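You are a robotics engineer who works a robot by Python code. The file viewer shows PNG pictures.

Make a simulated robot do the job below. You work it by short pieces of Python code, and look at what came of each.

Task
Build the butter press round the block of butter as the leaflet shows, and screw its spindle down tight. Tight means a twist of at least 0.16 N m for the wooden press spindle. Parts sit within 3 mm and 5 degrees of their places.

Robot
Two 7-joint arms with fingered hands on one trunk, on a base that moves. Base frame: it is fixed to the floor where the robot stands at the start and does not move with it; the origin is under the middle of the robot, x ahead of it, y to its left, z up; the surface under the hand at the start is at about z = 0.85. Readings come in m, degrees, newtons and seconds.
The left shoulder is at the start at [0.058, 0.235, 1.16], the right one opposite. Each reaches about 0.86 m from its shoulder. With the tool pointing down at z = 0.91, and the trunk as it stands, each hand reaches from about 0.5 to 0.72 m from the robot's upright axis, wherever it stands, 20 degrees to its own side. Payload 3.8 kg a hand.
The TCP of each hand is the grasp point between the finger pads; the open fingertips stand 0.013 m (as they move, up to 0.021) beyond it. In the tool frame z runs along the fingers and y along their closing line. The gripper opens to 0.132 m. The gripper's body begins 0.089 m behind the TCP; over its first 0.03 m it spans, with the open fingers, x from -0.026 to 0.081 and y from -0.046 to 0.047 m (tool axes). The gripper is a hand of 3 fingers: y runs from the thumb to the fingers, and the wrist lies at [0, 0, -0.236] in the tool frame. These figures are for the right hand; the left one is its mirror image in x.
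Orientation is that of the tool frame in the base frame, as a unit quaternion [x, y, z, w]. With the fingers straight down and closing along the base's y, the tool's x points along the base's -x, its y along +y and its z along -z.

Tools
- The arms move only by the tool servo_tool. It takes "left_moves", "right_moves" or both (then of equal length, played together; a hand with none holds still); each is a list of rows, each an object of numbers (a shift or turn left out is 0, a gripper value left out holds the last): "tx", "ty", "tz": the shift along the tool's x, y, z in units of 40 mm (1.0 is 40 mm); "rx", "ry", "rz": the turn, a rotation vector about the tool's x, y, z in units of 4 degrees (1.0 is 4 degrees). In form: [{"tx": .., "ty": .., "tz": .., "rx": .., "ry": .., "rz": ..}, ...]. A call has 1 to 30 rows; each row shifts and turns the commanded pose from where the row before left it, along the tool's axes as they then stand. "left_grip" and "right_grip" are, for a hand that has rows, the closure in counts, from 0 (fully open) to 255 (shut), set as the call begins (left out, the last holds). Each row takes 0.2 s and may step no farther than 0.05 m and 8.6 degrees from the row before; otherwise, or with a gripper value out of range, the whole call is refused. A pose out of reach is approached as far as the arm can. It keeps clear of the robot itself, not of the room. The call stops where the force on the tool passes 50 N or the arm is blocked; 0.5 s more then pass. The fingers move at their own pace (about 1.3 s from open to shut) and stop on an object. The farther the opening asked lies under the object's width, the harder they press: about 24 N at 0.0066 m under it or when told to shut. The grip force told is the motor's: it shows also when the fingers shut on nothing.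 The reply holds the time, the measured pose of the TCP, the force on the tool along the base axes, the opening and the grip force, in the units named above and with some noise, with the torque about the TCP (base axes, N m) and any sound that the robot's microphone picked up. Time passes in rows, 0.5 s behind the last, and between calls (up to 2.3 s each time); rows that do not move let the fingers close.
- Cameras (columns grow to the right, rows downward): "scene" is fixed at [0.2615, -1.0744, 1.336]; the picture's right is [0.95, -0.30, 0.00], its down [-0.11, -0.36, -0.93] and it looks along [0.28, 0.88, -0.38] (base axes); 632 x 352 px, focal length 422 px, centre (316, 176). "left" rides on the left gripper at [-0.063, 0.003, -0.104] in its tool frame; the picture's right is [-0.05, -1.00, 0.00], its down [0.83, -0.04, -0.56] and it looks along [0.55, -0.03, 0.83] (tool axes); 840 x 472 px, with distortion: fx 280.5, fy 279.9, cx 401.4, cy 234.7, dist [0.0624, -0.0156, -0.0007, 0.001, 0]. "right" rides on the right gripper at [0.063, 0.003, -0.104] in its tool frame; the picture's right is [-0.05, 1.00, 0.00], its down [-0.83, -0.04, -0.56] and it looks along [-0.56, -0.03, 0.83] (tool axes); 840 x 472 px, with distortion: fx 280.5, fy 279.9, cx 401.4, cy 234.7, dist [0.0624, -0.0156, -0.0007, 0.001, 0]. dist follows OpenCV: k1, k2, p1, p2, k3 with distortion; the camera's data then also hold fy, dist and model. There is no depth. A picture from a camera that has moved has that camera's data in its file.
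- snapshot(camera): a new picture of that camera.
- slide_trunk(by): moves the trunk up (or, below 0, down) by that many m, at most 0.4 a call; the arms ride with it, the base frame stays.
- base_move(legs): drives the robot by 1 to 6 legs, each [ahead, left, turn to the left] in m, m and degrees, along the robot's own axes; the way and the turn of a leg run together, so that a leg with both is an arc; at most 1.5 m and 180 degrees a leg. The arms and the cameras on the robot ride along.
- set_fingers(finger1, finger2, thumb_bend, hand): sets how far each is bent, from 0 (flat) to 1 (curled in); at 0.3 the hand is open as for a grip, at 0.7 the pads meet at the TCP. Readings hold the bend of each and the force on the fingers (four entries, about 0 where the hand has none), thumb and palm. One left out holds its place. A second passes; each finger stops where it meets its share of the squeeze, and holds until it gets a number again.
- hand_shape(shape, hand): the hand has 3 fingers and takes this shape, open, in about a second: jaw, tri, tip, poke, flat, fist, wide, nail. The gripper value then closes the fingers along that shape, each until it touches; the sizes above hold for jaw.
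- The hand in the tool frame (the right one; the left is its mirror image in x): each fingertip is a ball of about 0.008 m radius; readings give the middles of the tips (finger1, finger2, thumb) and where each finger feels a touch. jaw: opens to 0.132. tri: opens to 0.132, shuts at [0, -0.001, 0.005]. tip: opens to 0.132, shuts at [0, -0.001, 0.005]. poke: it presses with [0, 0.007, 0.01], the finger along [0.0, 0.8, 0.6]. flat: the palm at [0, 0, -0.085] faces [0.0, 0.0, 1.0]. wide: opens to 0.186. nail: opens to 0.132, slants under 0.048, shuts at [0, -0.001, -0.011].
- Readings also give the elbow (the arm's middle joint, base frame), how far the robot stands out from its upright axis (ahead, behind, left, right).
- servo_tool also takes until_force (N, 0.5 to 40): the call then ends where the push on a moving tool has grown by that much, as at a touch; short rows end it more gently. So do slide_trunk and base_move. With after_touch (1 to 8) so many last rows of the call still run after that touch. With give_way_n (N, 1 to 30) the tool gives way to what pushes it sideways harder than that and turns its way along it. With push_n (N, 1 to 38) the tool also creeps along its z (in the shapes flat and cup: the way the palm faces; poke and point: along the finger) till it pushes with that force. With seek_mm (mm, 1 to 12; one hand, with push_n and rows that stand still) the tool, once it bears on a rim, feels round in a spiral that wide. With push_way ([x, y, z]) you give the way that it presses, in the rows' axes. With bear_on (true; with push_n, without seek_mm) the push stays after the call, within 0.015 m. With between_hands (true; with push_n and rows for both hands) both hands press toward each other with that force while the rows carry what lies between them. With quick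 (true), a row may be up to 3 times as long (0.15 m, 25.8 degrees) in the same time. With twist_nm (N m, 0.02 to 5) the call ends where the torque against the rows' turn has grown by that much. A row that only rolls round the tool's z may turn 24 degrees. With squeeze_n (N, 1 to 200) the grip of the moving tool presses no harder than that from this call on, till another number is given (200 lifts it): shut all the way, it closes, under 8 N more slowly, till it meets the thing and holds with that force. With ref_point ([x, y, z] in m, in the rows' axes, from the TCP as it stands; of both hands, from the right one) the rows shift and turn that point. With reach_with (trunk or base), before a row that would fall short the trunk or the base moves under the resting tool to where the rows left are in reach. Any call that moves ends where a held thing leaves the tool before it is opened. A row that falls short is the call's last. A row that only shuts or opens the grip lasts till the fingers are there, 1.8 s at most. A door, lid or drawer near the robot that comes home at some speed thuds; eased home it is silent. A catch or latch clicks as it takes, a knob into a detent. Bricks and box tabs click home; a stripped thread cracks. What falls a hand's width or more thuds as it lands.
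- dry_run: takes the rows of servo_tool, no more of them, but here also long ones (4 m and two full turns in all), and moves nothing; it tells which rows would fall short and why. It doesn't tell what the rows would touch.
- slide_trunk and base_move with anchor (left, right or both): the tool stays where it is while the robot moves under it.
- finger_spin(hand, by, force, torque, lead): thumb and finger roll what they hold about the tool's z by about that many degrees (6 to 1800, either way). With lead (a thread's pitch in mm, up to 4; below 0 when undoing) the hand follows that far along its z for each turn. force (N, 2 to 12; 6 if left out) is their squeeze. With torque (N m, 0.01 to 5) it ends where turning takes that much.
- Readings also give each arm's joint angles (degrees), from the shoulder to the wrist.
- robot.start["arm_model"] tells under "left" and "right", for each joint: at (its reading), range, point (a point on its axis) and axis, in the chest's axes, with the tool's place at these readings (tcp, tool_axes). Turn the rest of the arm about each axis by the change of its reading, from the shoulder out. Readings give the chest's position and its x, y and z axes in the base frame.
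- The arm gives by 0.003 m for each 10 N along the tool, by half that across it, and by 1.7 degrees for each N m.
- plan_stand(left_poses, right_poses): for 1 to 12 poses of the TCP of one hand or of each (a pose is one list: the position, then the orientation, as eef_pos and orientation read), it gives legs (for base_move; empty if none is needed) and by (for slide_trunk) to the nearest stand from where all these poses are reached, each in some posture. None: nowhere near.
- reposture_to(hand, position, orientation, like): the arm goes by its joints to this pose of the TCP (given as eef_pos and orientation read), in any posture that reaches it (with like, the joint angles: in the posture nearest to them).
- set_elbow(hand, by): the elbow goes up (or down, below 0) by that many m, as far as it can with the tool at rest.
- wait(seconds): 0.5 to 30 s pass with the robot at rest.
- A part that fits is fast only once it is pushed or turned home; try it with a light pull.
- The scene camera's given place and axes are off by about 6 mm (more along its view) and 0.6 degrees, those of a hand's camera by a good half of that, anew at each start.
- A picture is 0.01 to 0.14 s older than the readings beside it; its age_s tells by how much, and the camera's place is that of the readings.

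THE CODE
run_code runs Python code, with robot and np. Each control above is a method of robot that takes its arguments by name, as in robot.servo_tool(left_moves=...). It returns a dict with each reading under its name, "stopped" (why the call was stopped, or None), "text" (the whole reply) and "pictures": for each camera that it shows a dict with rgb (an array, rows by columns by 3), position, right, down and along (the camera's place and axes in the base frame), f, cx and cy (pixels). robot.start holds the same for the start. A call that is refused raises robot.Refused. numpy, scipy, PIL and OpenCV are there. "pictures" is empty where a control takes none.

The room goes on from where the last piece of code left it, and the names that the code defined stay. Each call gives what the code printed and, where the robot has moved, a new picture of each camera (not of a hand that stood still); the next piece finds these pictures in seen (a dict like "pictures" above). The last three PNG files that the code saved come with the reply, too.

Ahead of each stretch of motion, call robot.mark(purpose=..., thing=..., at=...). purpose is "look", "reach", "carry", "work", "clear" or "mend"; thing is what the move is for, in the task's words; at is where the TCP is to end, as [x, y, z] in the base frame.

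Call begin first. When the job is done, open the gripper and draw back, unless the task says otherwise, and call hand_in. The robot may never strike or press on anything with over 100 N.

Request:
begin()

```text
The code runs in /workdir/runs/start0.
time_s: 0.0
left_eef_pos: [0.4345, -0.0577, 0.9871]
left_orientation: [0.0, 1.0, 0.001, 0.0]
left_ft_force: [0.1, -0.1, -0.6]
left_moment: [-0.03, 0.0, 0.0]
left_opening: 0.1319
left_grasp_force: 0.0
left_shape: jaw
left_bend: [0.3, 0.3, 0.3]
left_finger forces: [0.0, 0.1, 0.0, 0.0, 0.0, 0.0]
left_fingertips: [[-0.0117, 0.0738, 0.0046], [0.0119, 0.074, 0.0048], [0.0001, -0.0747, 0.0039]]
left_joint angles: [106.2, 26.9, -64.1, 89.6, -88.5, 99.5, -4.7]
left_elbow: [0.3821, 0.2324, 1.1712]
right_eef_pos: [0.3549, -0.4652, 1.1339]
right_orientation: [0.0, 1.0, 0.0, 0.0]
right_ft_force: [-0.4, -0.8, 1.3]
right_moment: [-0.01, -0.02, -0.02]
right_opening: 0.1321
right_grasp_force: 0.0
right_shape: jaw
right_bend: [0.3, 0.3, 0.3]
right_finger forces: [0.1, 0.0, 0.0, 0.0, 0.1, 0.1]
right_fingertips: [[0.0121, 0.0741, 0.0056], [-0.0123, 0.0734, 0.0042], [0.0005, -0.0751, 0.0028]]
right_joint angles: [24.9, 107.5, 19.3, 98.9, -67.7, 112.4, 112.5]
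right_elbow: [0.092, -0.5435, 1.2455]
trunk travel left (down, up): [-0.443, 0.039]
robot x, y, heading: [0.001, 0.0029, 0.0]
stands out: [0.523, 0.28, 0.313, 0.613]
chest position: [0.0142, -0.0011, 1.1482]
chest axes: [[0.9579, 0.0, -0.2871], [0.0, 1.0, 0.0], [0.2871, 0.0, 0.9579]]
at 0 s; pictures: scene, right, left
```

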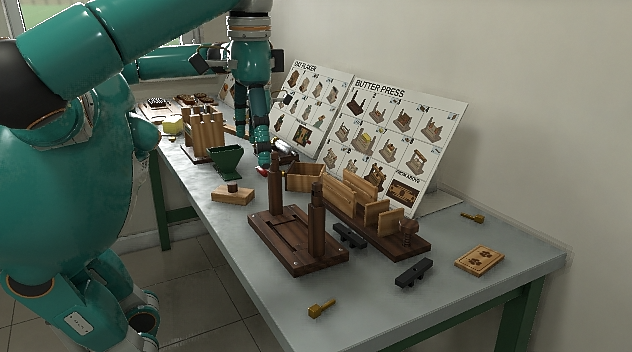

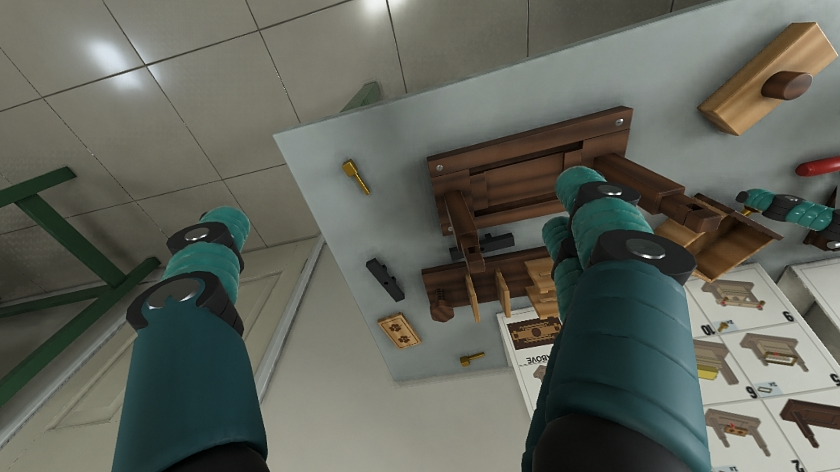

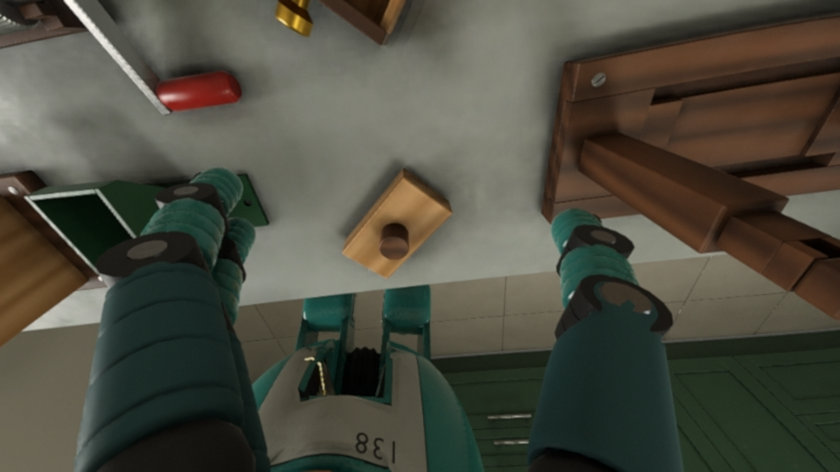

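```python
from PIL import Image
import cv2, os
print(robot.start.keys())
P=robot.start['pictures']
for k,v in P.items():
    print(k,{a:(b if a!='rgb' else b.shape) for a,b in v.items()})
def crop(rgb,box,s,name,rot=0):
    im=Image.fromarray(np.asarray(rgb).astype(np.uint8)).crop(box)
    im=im.resize((int(im.width*s),int(im.height*s)),Image.LANCZOS)
    if rot: im=im.rotate(rot,expand=True)
    im.save(name)
crop(P['scene']['rgb'],(320,70,480,230),6,'a.png')
crop(P['scene']['rgb'],(200,130,520,330),4,'b.png')
crop(P['right']['rgb'],(320,80,840,472),2.5,'c.png',180)
print(robot.start['arm_model'])
print(os.listdir('.'))
```

```text
dict_keys(['stopped', 'text', 'time_s', 'left_eef_pos', 'left_orientation', 'left_ft_force', 'left_moment', 'left_opening', 'left_grasp_force', 'left_shape', 'left_bend', 'left_finger forces', 'left_fingertips', 'left_joint angles', 'left_elbow', 'right_eef_pos', 'right_orientation', 'right_ft_force', 'right_moment', 'right_opening', 'right_grasp_force', 'right_shape', 'right_bend', 'right_finger forces', 'right_fingertips', 'right_joint angles', 'right_elbow', 'trunk travel left (down, up)', 'robot x, y, heading', 'stands out', 'chest position', 'chest axes', 'pictures', 'arm_model'])
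scene {'position': array([ 0.2615, -1.0744,  1.336 ]), 'right': array([ 0.9545, -0.2983,  0.    ]), 'down': array([-0.1124, -0.3595, -0.9264]), 'along': array([ 0.2764,  0.8842, -0.3767]), 'f': 421.9, 'cx': 316.0, 'cy': 176.0, 'age_s': 0.016, 'rgb': (352, 632, 3)}
right {'position': array([ 0.292 , -0.4612,  1.2388]), 'right': array([5.400e-02, 9.986e-01, 4.000e-04]), 'down': array([ 0.8292, -0.0451,  0.5571]), 'along': array([ 0.5563, -0.0297, -0.8304]), 'f': 280.5, 'cx': 401.4, 'cy': 234.7, 'fy': 279.9, 'dist': array([ 0.0624, -0.0156, -0.0007,  0.001 ,  0.    ]), 'model': 'radial', 'age_s': 0.018, 'rgb': (472, 840, 3)}
left {'position': array([ 0.4985, -0.0553,  1.0914]), 'right': array([ 5.320e-02, -9.985e-01,  4.000e-04]), 'down': array([-0.8301, -0.0439,  0.5559]), 'along': array([-0.5552, -0.0298, -0.8312]), 'f': 280.5, 'cx': 401.4, 'cy': 234.7, 'fy': 279.9, 'dist': array([ 0.0624, -0.0156, -0.0007,  0.001 ,  0.    ]), 'model': 'radial', 'age_s': 0.018, 'rgb': (472, 840, 3)}
{'left': {'at': [106.2, 26.92, -64.1, 89.6, -88.46, 99.5, -4.74], 'range': [[-66.0, 170.0], [-23.0, 147.0], [-147.0, 147.0], [2.0, 144.0], [-164.0, 164.0], [-115.0, 115.0], [-172.0, 172.0]], 'point': [[0.02, 0.1739, 0.0], [0.0396, 0.2352, 0.0249], [0.1311, 0.243, 0.0552], [0.3455, 0.232, 0.131], [0.3764, 0.141, 0.1575], [0.3826, -0.058, 0.1942], [0.3984, -0.058, 0.1415]], 'axis': [[0.0, -0.9553, -0.2955], [-0.279, -0.2838, 0.9174], [-0.9465, -0.0803, -0.3126], [0.3219, -0.1621, -0.9328], [-0.0308, 0.9829, -0.1814], [0.9546, 0.0827, 0.2861], [-0.2871, -0.0001, 0.9579]], 'slides': [False, False, False, False, False, False, False], 'tcp': [0.4505, -0.0579, -0.0322], 'tool_axes': [[-0.9579, -0.0001, -0.2871], [-0.0001, 1.0, 0.0001], [0.2871, 0.0001, -0.9579]]}, 'right': {'at': [24.91, 107.49, 19.26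, 98.93, -67.66, 112.37, 112.54], 'range': [[-66.0, 170.0], [-23.0, 147.0], [-147.0, 147.0], [2.0, 144.0], [-164.0, 164.0], [-115.0, 115.0], [-172.0, 172.0]], 'point': [[0.02, -0.1739, 0.0], [0.0286, -0.2424, 0.0018], [0.0284, -0.3346, 0.0308], [0.0491, -0.5438, 0.1182], [0.1198, -0.5371, 0.1882], [0.2633, -0.4656, 0.3117], [0.2791, -0.4656, 0.2591]], 'axis': [[0.0, -0.9553, 0.2955], [-0.907, -0.1245, -0.4024], [-0.0022, -0.9539, 0.3001], [-0.6968, 0.2167, 0.6838], [0.709, 0.3531, 0.6105], [-0.3658, 0.9242, -0.1098], [0.2878, 0.0002, -0.9577]], 'slides': [False, False, False, False, False, False, False], 'tcp': [0.3313, -0.4655, 0.0854], 'tool_axes': [[-0.9577, 0.0014, -0.2878], [0.0013, 1.0, 0.0006], [0.2878, 0.0002, -0.9577]]}}
['now.json', '.link', '.new', 'a.png', '.mark', 'c.png', '.shown', 'printed.txt', 'pics', 'b.png']
at 0 s; pictures: a.png, b.png, c.png
```

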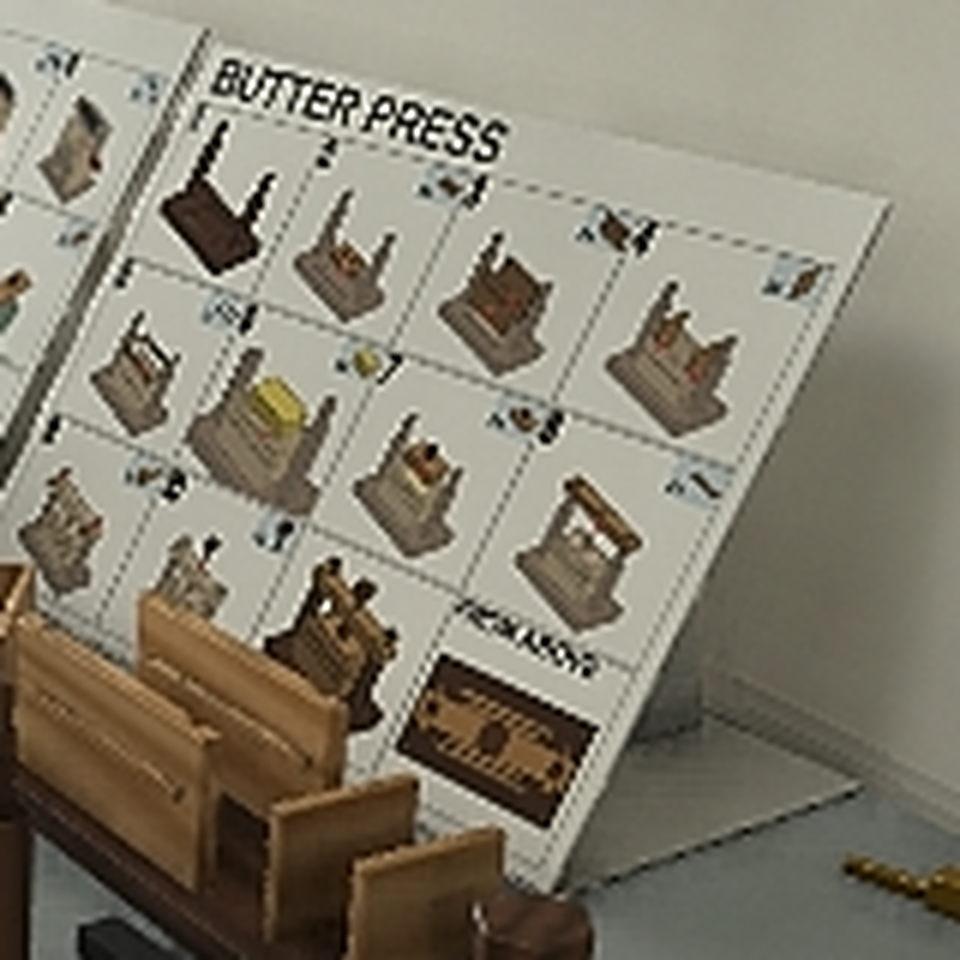

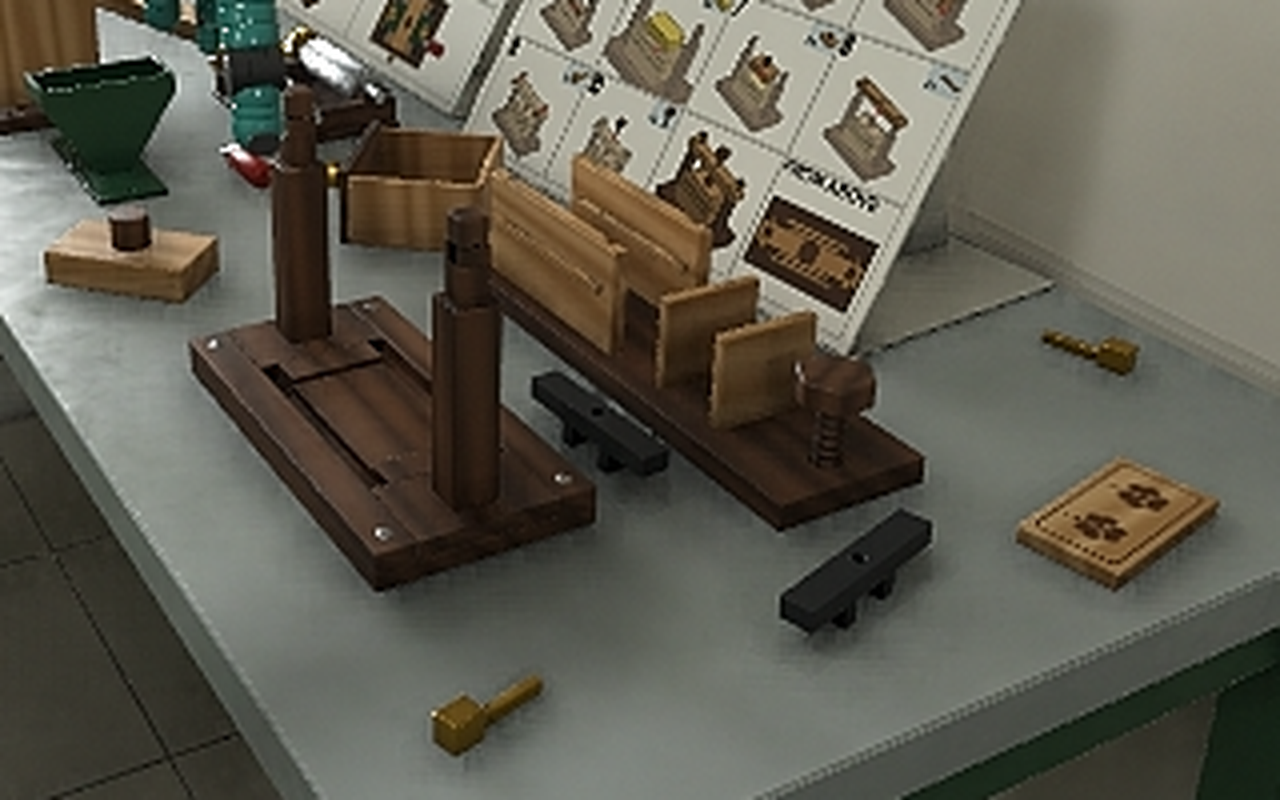

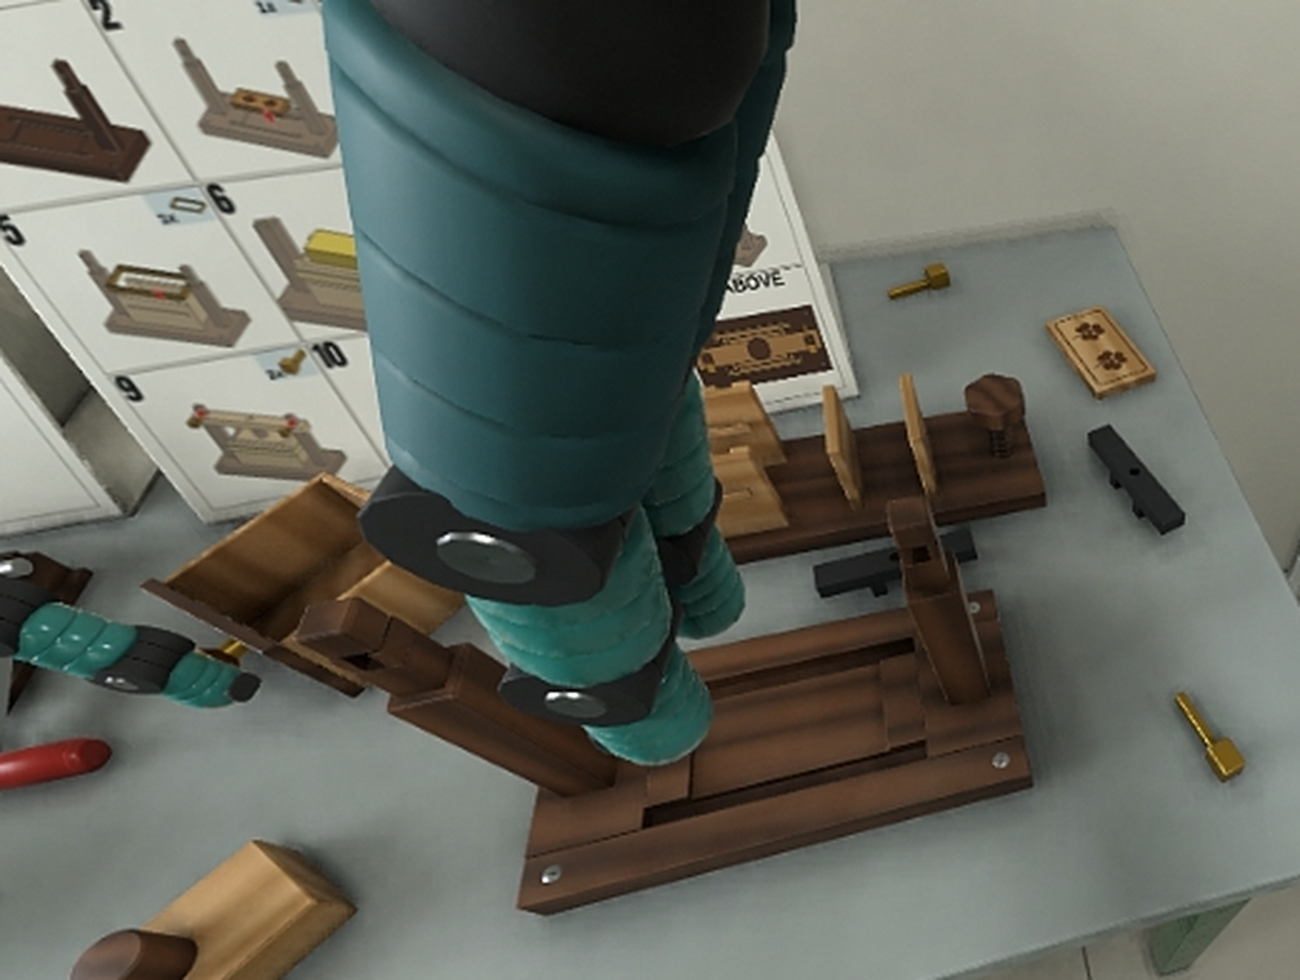

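```python
crop(P['scene']['rgb'],(130,70,310,210),7,'a.png')
crop(P['right']['rgb'],(660,250,840,472),5,'b.png',180)
crop(P['left']['rgb'],(0,0,840,472),1.6,'c.png',0)
print(open('now.json').read()[:500]); print(os.listdir('pics'))
```

```text
{"scene": "pics/001_scene", "right": "pics/001_right", "left": "pics/001_left"}
['001_scene.png', '001_right.png', '000_scene.png', '000_left.json', '001_right.json', '000_left.png', '000_scene.json', '000_right.png', '001_left.png', '001_left.json', '001_scene.json', '000_right.json']
at 0 s; pictures: a.png, b.png, c.png
```

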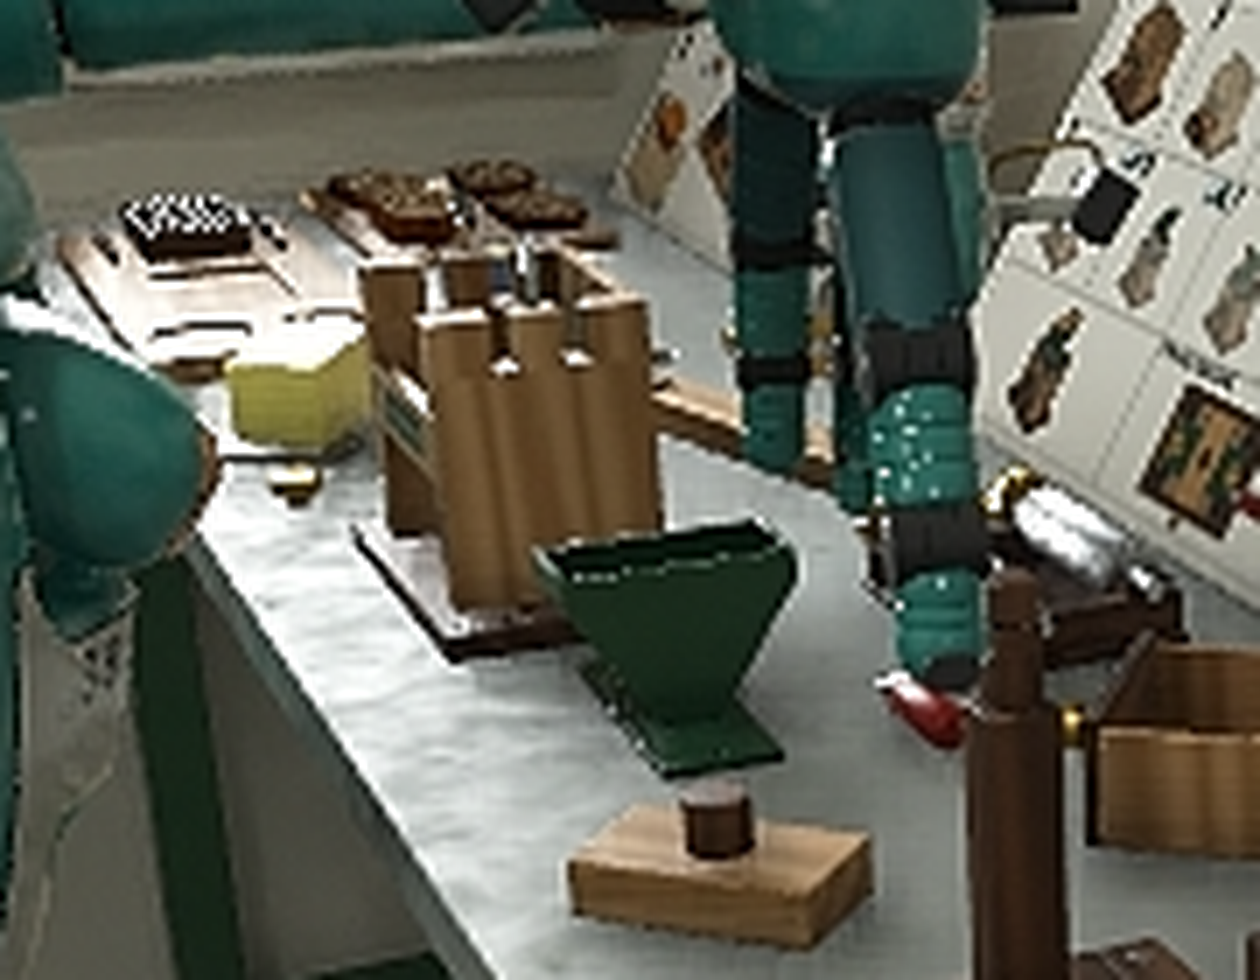

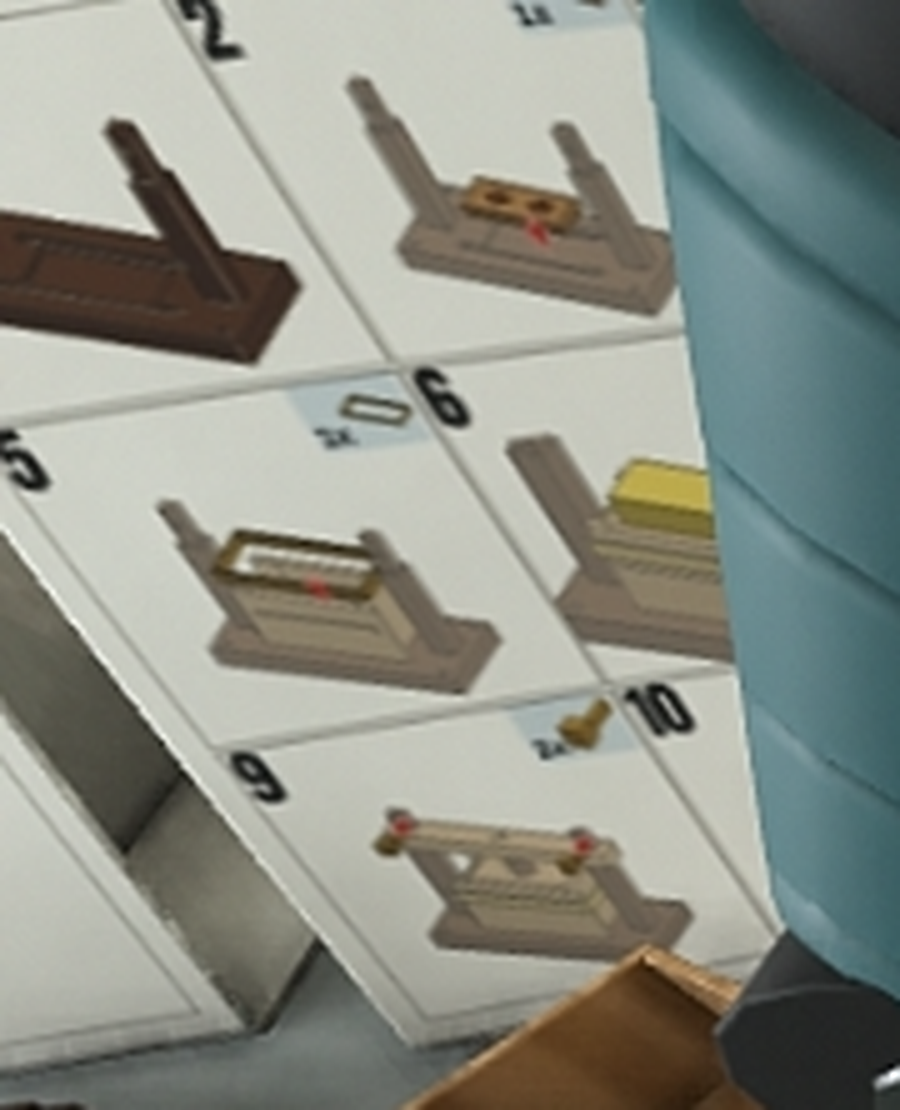

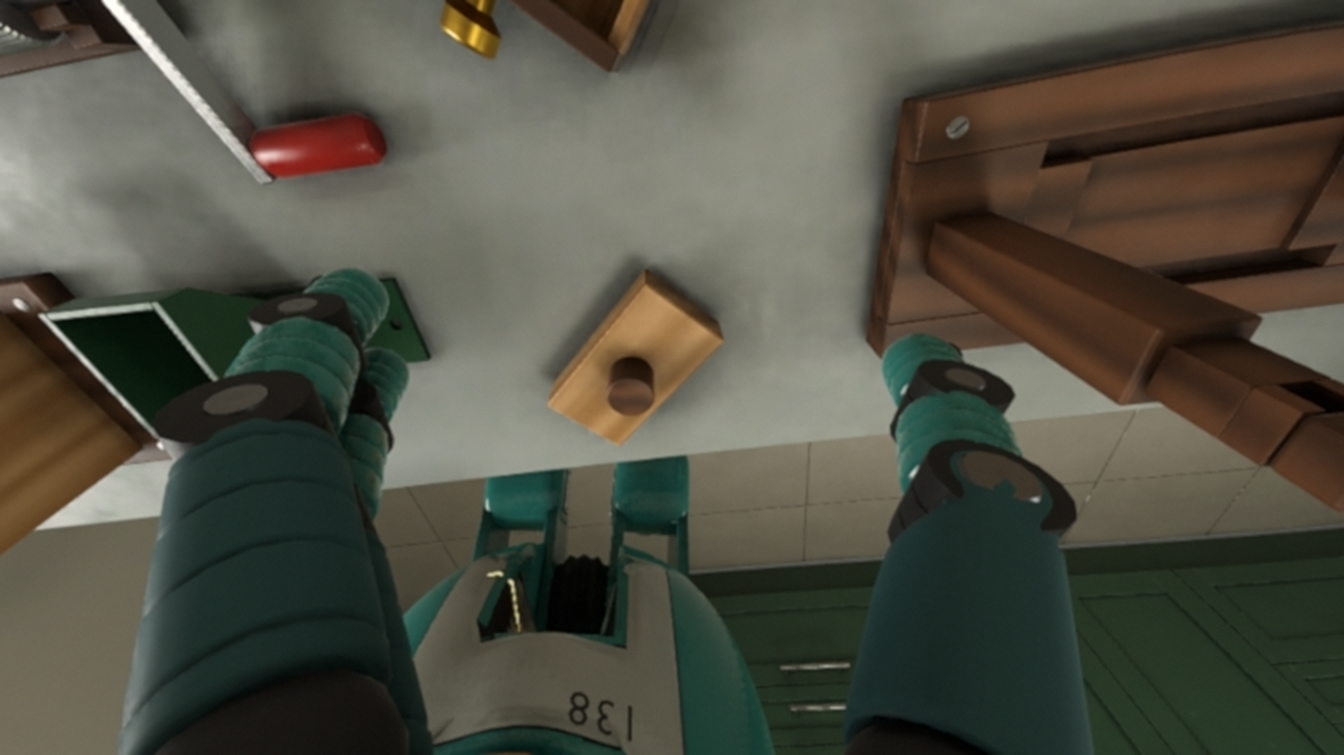

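```python
from scipy.spatial.transform import Rotation as Rot
from scipy.optimize import least_squares
np.set_printoptions(precision=4,suppress=True,linewidth=150)
def KD(c):
    K=np.array([[c['f'],0,c['cx']],[0,c.get('fy',c['f']),c['cy']],[0,0,1.]])
    D=np.array(c.get('dist',np.zeros(5)),float)
    return K,D
def RC(c):
    M=np.array([c['right'],c['down'],c['along']],float).T
    u,s,vt=np.linalg.svd(M); return u@vt
def ray(c,u,v):
    K,D=KD(c)
    xd=np.array([(u-K[0,2])/K[0,0],(v-K[1,2])/K[1,1]]); x=xd.copy()
    for i in range(50):
        r2=x@x; rad=1+D[0]*r2+D[1]*r2*r2+D[4]*r2**3
        t=np.array([2*D[2]*x[0]*x[1]+D[3]*(r2+2*x[0]**2),D[2]*(r2+2*x[1]**2)+2*D[3]*x[0]*x[1]])
        x=(xd-t)/rad
    d=RC(c)@np.array([x[0],x[1],1]); return np.array(c['position'],float),d/np.linalg.norm(d)
def onz(c,u,v,z):
    o,d=ray(c,u,v); return o+d*(z-o[2])/d[2]
def proj(c,X):
    X=np.asarray(X,float); sh=X.shape[:-1]; X=X.reshape(-1,3)
    K,D=KD(c); p=(X-c['position'])@RC(c)
    z=np.maximum(p[:,2],1e-4); x=p[:,0]/z; y=p[:,1]/z; r2=x*x+y*y
    rad=1+D[0]*r2+D[1]*r2*r2+D[4]*r2**3
    xd=x*rad+2*D[2]*x*y+D[3]*(r2+2*x*x); yd=y*rad+D[2]*(r2+2*y*y)+2*D[3]*x*y
    uv=np.stack([K[0,0]*xd+K[0,2],K[1,1]*yd+K[1,2]],-1)
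    uv[(p[:,2]<=1e-3)|(r2>4.2)]=-1e4
    return uv.reshape(sh+(2,))
def tri(*obs):
    A=np.zeros((3,3));b=np.zeros(3)
    for c,u,v in obs:
        o,d=ray(c,u,v); M=np.eye(3)-np.outer(d,d); A+=M; b+=M@o
    X=np.linalg.solve(A,b)
    return X,[np.round(proj(c,X)-[u,v],1) for c,u,v in obs]
from PIL import ImageDraw
def zoom(c,box,s,name,step=10,pts=None,lines=None,gam=1.0):
    # crop with tick labels in original pixel coords (pixel centres at integers)
    rgb=np.asarray(c['rgb']).astype(np.float32)/255
    rgb=(rgb**gam*255).astype(np.uint8)
    im=Image.fromarray(rgb).crop(box); im=im.resize((int(im.width*s),int(im.height*s)),Image.BICUBIC)
    d=ImageDraw.Draw(im)
    f=lambda u,v:((u-box[0]+.5)*s,(v-box[1]+.5)*s)
    for u in range((box[0]//step+1)*step,box[2],step):
        x,_=f(u,0); d.line([x,0,x,8],fill=(255,255,0)); d.text((x+2,8),str(u),fill=(255,255,0))
    for v in range((box[1]//step+1)*step,box[3],step):
        _,y=f(0,v); d.line([0,y,8,y],fill=(255,255,0)); d.text((10,y-5),str(v),fill=(255,255,0))
    if pts is not None:
        for p in proj(c,np.array(pts)).reshape(-1,2):
            x,y=f(*p); d.line([x-4,y,x+4,y],fill=(255,0,255)); d.line([x,y-4,x,y+4],fill=(255,0,255))
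    if lines is not None:
        for a,b in lines:
            q=proj(c,np.linspace(a,b,8))
            if q.min()>-5000: d.line([f(*p) for p in q],fill=(0,255,255))
    im.save(name); return im
def top(c,z,xr,yr,res,name=None,step=0.05,gam=1.0):
    # top view: image up = +x, image left = +y
    xs=np.arange(xr[1],xr[0],-res); ys=np.arange(yr[1],yr[0],-res)
    X,Y=np.meshgrid(xs,ys,indexing='ij'); uv=proj(c,np.stack([X,Y,np.full_like(X,z)],-1)).astype(np.float32)
    rgb=((np.asarray(c['rgb']).astype(np.float32)/255)**gam*255).astype(np.uint8)
    im=Image.fromarray(cv2.remap(rgb,uv[...,0],uv[...,1],cv2.INTER_CUBIC)); d=ImageDraw.Draw(im,'RGBA')
    for x in np.arange(np.ceil(xr[0]/step)*step,xr[1],step):
        r=(xr[1]-x)/res; d.line([0,r,im.width,r],fill=(255,255,0,60)); d.text((2,r),'%.3f'%x,fill=(255,255,0))
    for y in np.arange(np.ceil(yr[0]/step)*step,yr[1],step):
        q=(yr[1]-y)/res; d.line([q,0,q,im.height],fill=(255,255,0,60)); d.text((q+2,2),'%.3f'%y,fill=(255,255,0))
    if name: im.save(name)
    return im
S0,R0,L0=P['scene'],P['right'],P['left']
top(S0,0.85,(0.2,1.0),(-0.8,1.4),0.0015,'a.png',0.1)
top(R0,0.85,(0.25,0.9),(-0.75,0.2),0.0008,'b.png')
top(L0,0.85,(0.25,0.65),(-0.5,0.35),0.0007,'c.png')
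```

```text
at 0 s; pictures: a.png, b.png, c.png
```

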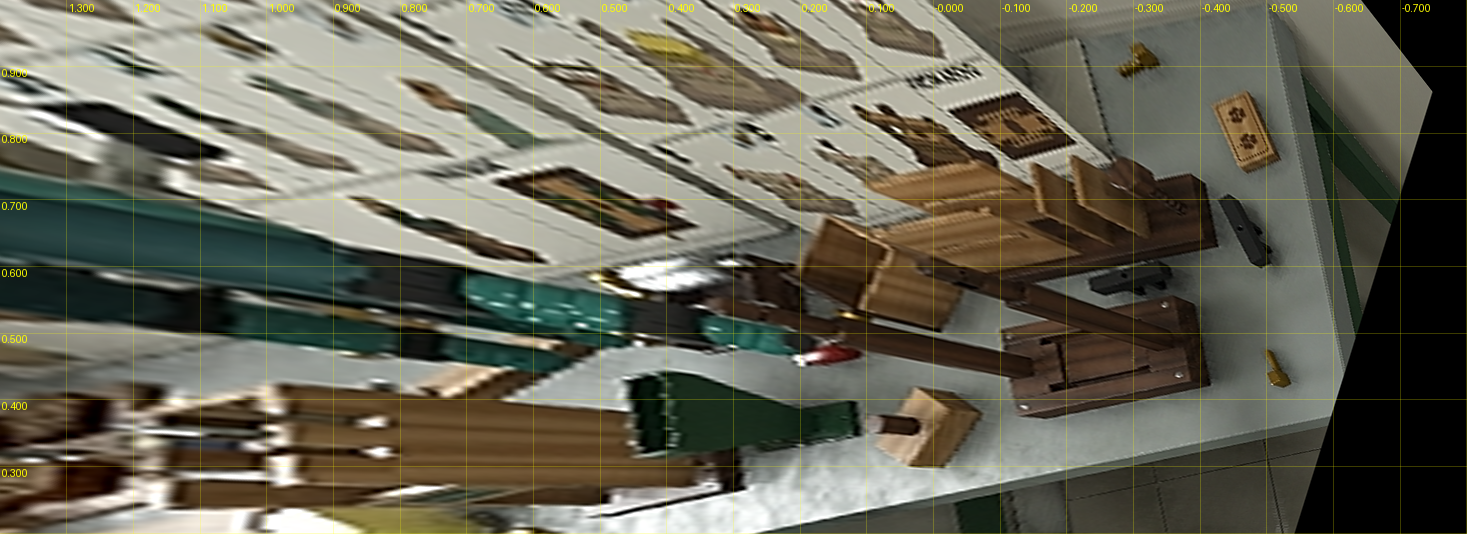

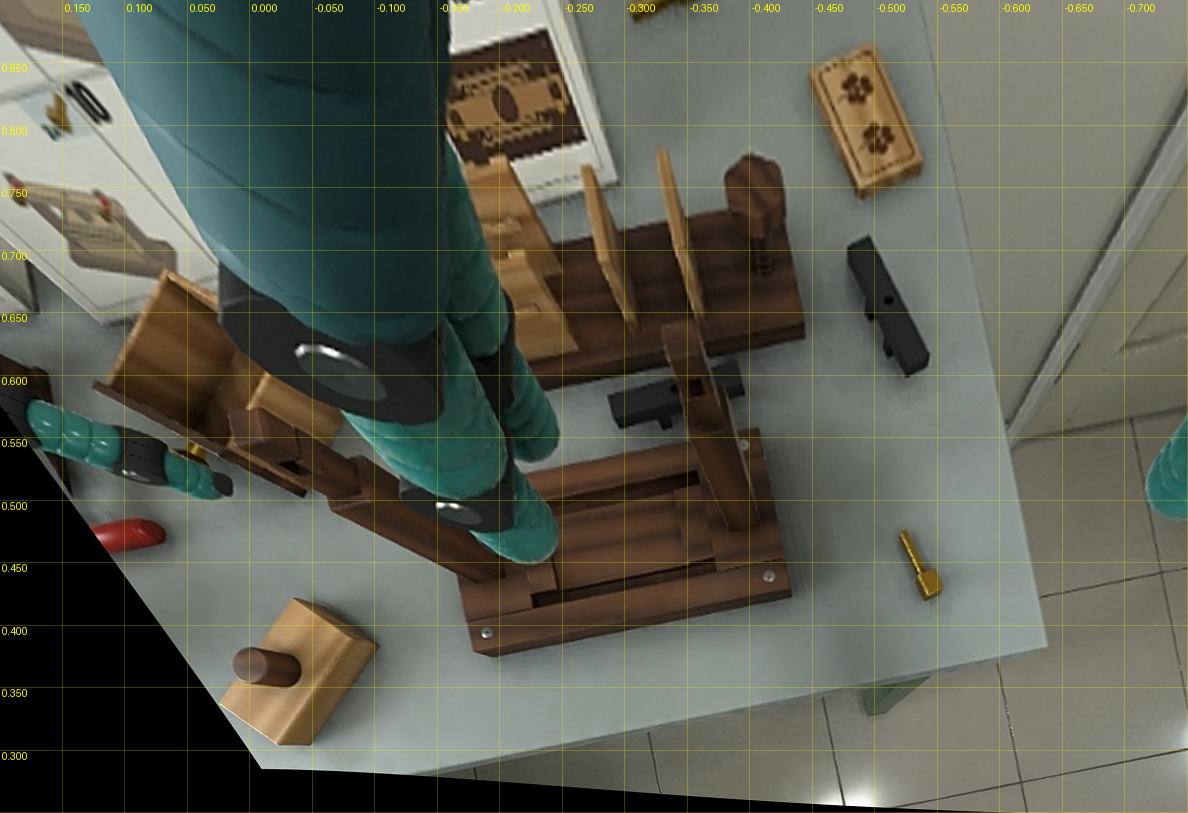

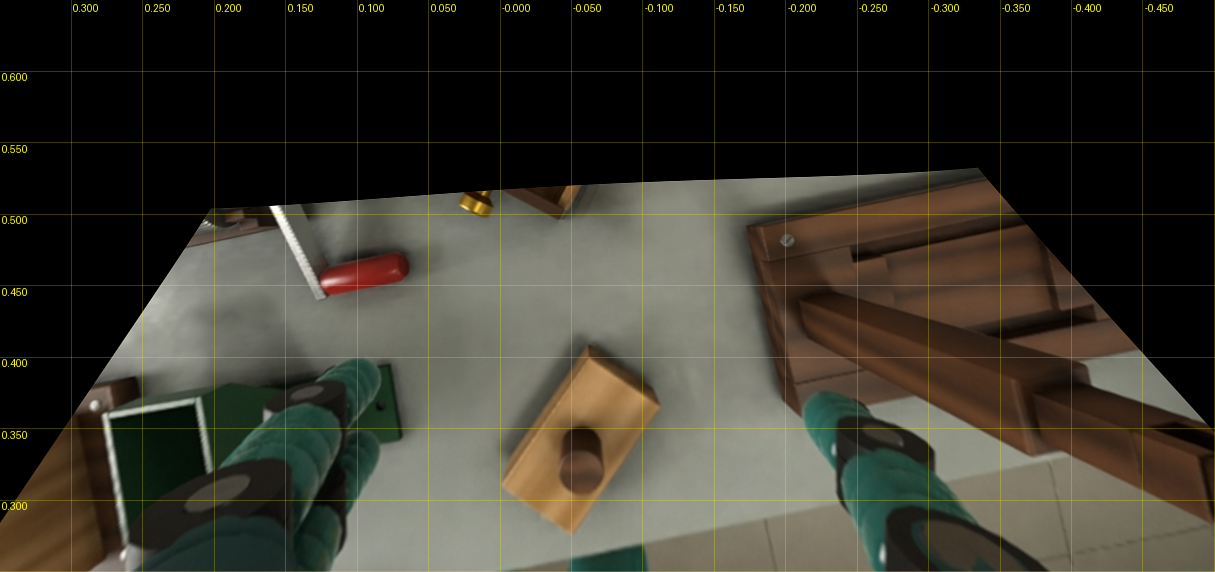

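```python
zoom(S0,(235,140,365,290),7,'a.png',gam=0.7)
zoom(R0,(410,90,740,290),4.2,'b.png',step=20,gam=0.7)
zoom(L0,(530,0,840,330),3.5,'c.png',step=20,gam=0.7)
```

```text
at 0 s; pictures: a.png, b.png, c.png
```

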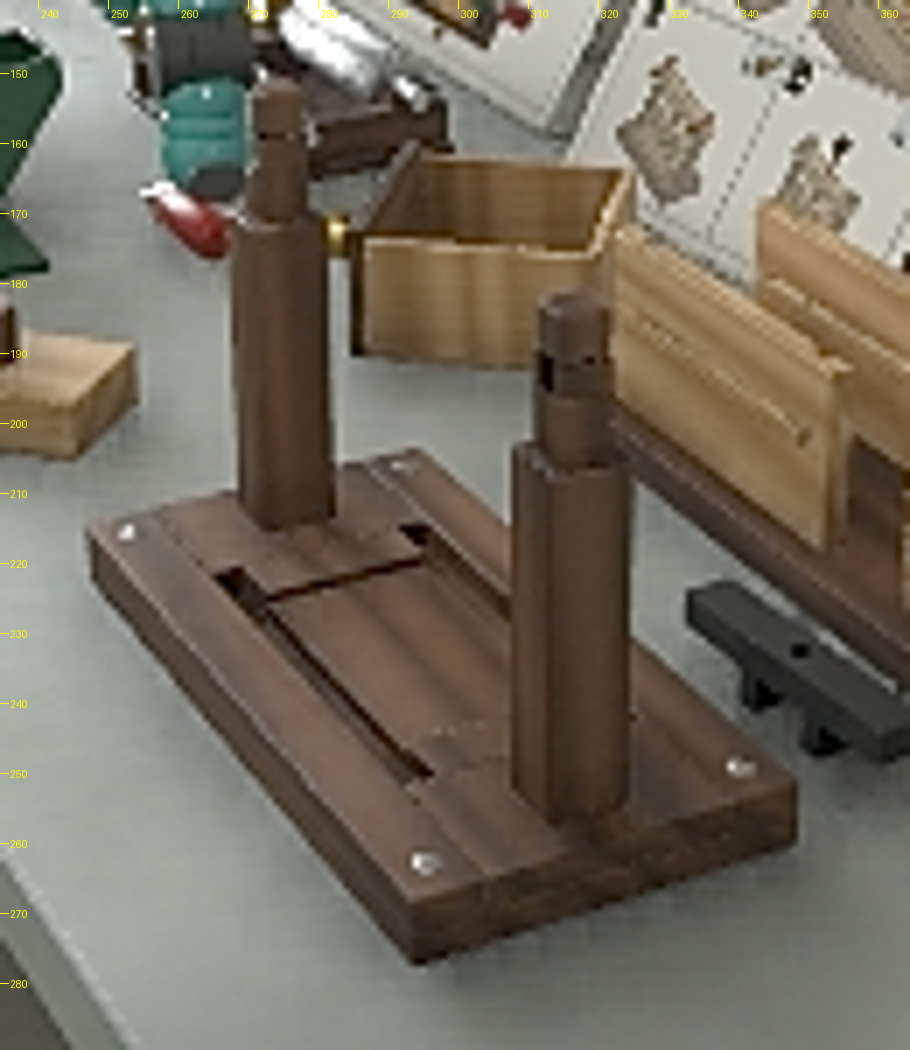

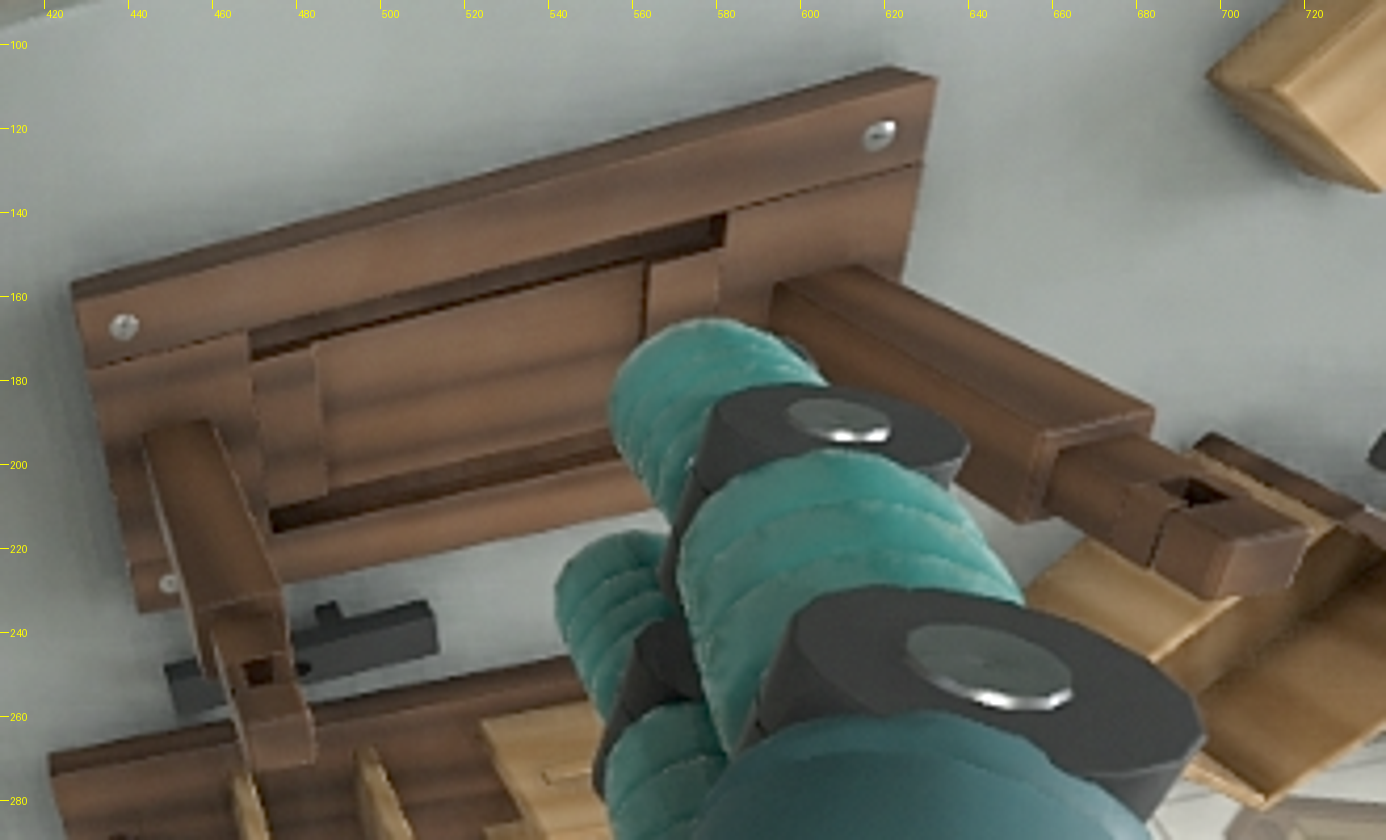

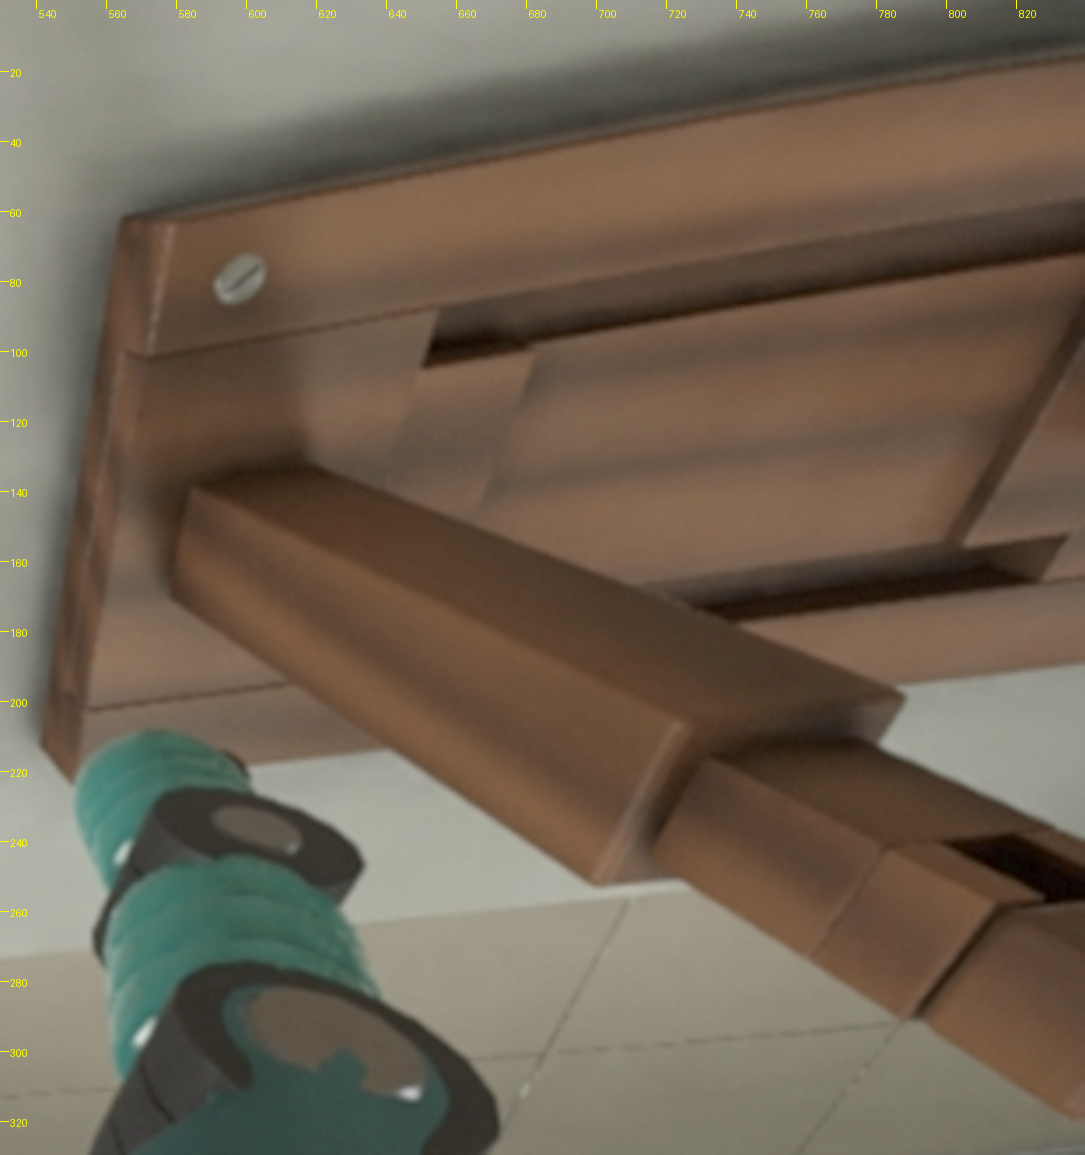

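```python
def Z(c,box,s):
    return lambda x,y:(c,box[0]+x/s-.5,box[1]+y/s-.5)
a=Z(S0,(235,140),7); b=Z(R0,(410,90),4.2); c=Z(L0,(530,0),3.5)
obs={'sFL':[a(127,532),b(879,135)],'sFR':[a(424,862),b(124,326)],'sBR':[a(739,766),b(168,583)],'sBL':[a(399,464),c(240,279)],
'cFRt':[a(413,905),b(72,296)],'cFRb':[a(415,965),b(74,283)],'cFLt':[a(87,528),b(938,77)],'cFLb':[a(93,578),b(890,66)],'cBRt':[a(797,780),b(137,612)],
'gFL':[a(212,572),b(727,212)],'gFR':[a(412,779),b(247,333),c(1042,581)],'gBL':[a(420,521),c(438,309)],'gFRi':[a(437,772),b(251,360),c(1068,535)],
'postLtop':[a(277,86),b(1263,566)],'postRtop':[a(566,302),b(281,752)],'holeR':[a(546,372),b(259,671)],
'shL_FR':[a(243,226),b(1044,434)],'shL_BR':[a(325,222),b(1027,521),c(905,693)],
}
for k,v in obs.items(): print(k,*tri(*v))
```

```text
sFL [ 0.3802 -0.2207  0.8946] [array([ 0.8, -0.3]), array([ 0.4, -1.9])]
sFR [ 0.4251 -0.4194  0.8861] [array([ 0.1, -0. ]), array([-0. , -0.1])]
sBR [ 0.521  -0.4018  0.887 ] [array([-0.3,  0.2]), array([0. , 0.5])]
sBL [ 0.4819 -0.1794  0.8843] [array([ 1.1, -0.1]), array([-3. ,  4.8])]
cFRt [ 0.4168 -0.4352  0.8838] [array([-0.5,  0.2]), array([0. , 0.8])]
cFRb [ 0.4185 -0.4331  0.8637] [array([ 0., -0.]), array([-0., -0.])]
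cFLt [ 0.3681 -0.2092  0.8919] [array([ 0.5, -0.2]), array([ 0.3, -1.2])]
cFLb [ 0.3686 -0.2098  0.8736] [array([ 0.4, -0.1]), array([ 0.2, -0.9])]
cBRt [ 0.5342 -0.4121  0.8858] [array([-0.5,  0.4]), array([0.1, 0.8])]
gFL [ 0.4003 -0.2522  0.8924] [array([ 0.2, -0.1]), array([ 0. , -0.3])]
gFR [ 0.4334 -0.3767  0.8803] [array([0.4, 1.9]), array([2.6, 0.8]), array([3.6, 2.5])]
gBL [ 0.4785 -0.2185  0.8819] [array([ 0.9, -0.1]), array([-2.8,  3.6])]
gFRi [ 0.4424 -0.3744  0.8798] [array([0.9, 1.8]), array([2.7, 0.5]), array([2.7, 3.4])]
postLtop [ 0.4316 -0.221   1.0393] [array([-0.7,  0.6]), array([0.4, 2.5])]
postRtop [ 0.4709 -0.3998  1.0355] [array([-0.1,  0.1]), array([0. , 0.3])]
holeR [ 0.4641 -0.4011  1.0162] [array([-0.6,  0.6]), array([0.2, 1.5])]
shL_FR [ 0.4171 -0.2407  1.0035] [array([ 0.1, -0.1]), array([-0. , -0.3])]
shL_BR [ 0.4511 -0.2129  0.9858] [array([1.1, 1.8]), array([4.7, 0.7]), array([2.5, 5.7])]
at 0 s; pictures: none, as the robot has not moved
```

```python
import time, json
from scipy.spatial.transform import Slerp
AM=robot.start['arm_model']
last=dict(robot.start)
def upd(r):
    global last
    for k,v in r.items():
        if k!='pictures': last[k]=v
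    return r
def pose(h,r=None):
    r=r or last
    return np.array(r[h+'_eef_pos'],float),Rot.from_quat(r[h+'_orientation'])
def down(yaw,h='right',tilt=0,roll=0):
    # tool pointing down; yaw = heading (deg) that the camera looks along; tilt>0 swings fingers toward that heading
    B=Rot.from_quat([0,1,0,0]) if h=='right' else Rot.from_quat([1,0,0,0])
    return Rot.from_euler('z',yaw,degrees=True)*Rot.from_euler('y',-tilt,degrees=True)*Rot.from_euler('x',roll,degrees=True)*B
def fk(h,q,full=False):
    m=AM[h]; Rm=np.eye(3); t=np.zeros(3); pts=[];axs=[]
    for i in range(7):
        ax=np.array(m['axis'][i]); ax=ax/np.linalg.norm(ax); p=np.array(m['point'][i])
        pts.append(Rm@p+t); axs.append(Rm@ax)
        Ri=Rot.from_rotvec(ax*np.radians(q[i]-m['at'][i])).as_matrix()
        t=Rm@(p-Ri@p)+t; Rm=Rm@Ri
    p=Rm@np.array(m['tcp'])+t; Rt=Rm@np.array(m['tool_axes']).T
    return (p,Rt,np.array(pts),np.array(axs)) if full else (p,Rt)
def chest(r=None):
    r=r or last
    return np.array(r['chest position']),np.array(r['chest axes']).T
def ik(h,p,R,q0=None,ch=None,n=60):
    cp,cR=ch or chest(); pc=cR.T@(np.array(p)-cp); Rc=cR.T@R.as_matrix()
    q=np.array(q0 if q0 is not None else last[h+'_joint angles'],float); rg=np.array(AM[h]['range'])
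    for it in range(n):
        pp,RR,pts,axs=fk(h,q,True)
        e=np.r_[pc-pp,0.2*Rot.from_matrix(Rc@RR.T).as_rotvec()]
        if np.linalg.norm(e)<2e-4: break
        J=np.vstack([np.cross(axs,pp-pts).T,0.2*axs.T])
        mid=rg.mean(1); w=1/(1+ (np.abs(q-mid)/((rg[:,1]-rg[:,0])/2))**8*20)
        dq=w*(J.T@np.linalg.solve((J*w)@J.T+1e-4*np.eye(6),e))
        dq=np.degrees(dq); dq*=min(1,15/np.abs(dq).max())
        q=np.clip(q+dq,rg[:,0],rg[:,1])
    return np.round(q,1),round(float(np.linalg.norm(e)),4)
for h in('left','right'):
    p,R_=fk(h,last[h+'_joint angles']); cp,cR=chest(); print(cp+cR@p,last[h+'_eef_pos'])
def PP(p,R): return list(map(float,p))+list(map(float,R.as_quat()))
tests={'plate':PP([0.78,-0.49,0.87],down(15)),'press':PP([0.45,-0.3,0.89],down(-79)),'press2':PP([0.45,-0.3,0.89],down(101)),'pin':PP([0.87,-0.33,0.87],down(15,tilt=20)),
'side':PP([0.62,-0.19,0.94],down(101)),'side2':PP([0.62,-0.19,0.94],down(-79)),'end':PP([0.65,-0.32,0.94],down(11))}
for k,v in tests.items():
    r=robot.plan_stand(right_poses=[v]); print(k,r if not isinstance(r,dict) else r.get('text'))
r=robot.plan_stand(right_poses=[tests['plate'],tests['press2'],tests['side'],tests['end']]);print(r)
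```

```text
[ 0.4365 -0.0591  0.988 ] [0.4345, -0.0577, 0.9871]
[ 0.3561 -0.4668  1.1351] [0.3549, -0.4652, 1.1339]
plate legs: [[0.15, -0.15, 0.0], [0.0, 0.0, 30.0]]
by: 0.0
press legs: []
by: 0.0
press2 legs: []
by: 0.0
pin legs: [[0.15, -0.075, 0.0], [0.0, 0.0, 30.0]]
by: 0.0
side legs: [[0.075, 0.0, 0.0]]
by: -0.1
side2 legs: [[0.075, 0.0, 0.0]]
by: -0.1
end legs: [[0.15, 0.0, 0.0]]
by: 0.0
{'stopped': None, 'text': 'legs: [[0.075, -0.3, 0.0], [0.0, 0.0, 30.0]]\nby: -0.1', 'legs': [[0.075, -0.3, 0.0], [0.0, 0.0, 30.0]], 'by': -0.1, 'pictures': {}}
at 0 s; pictures: scene
```

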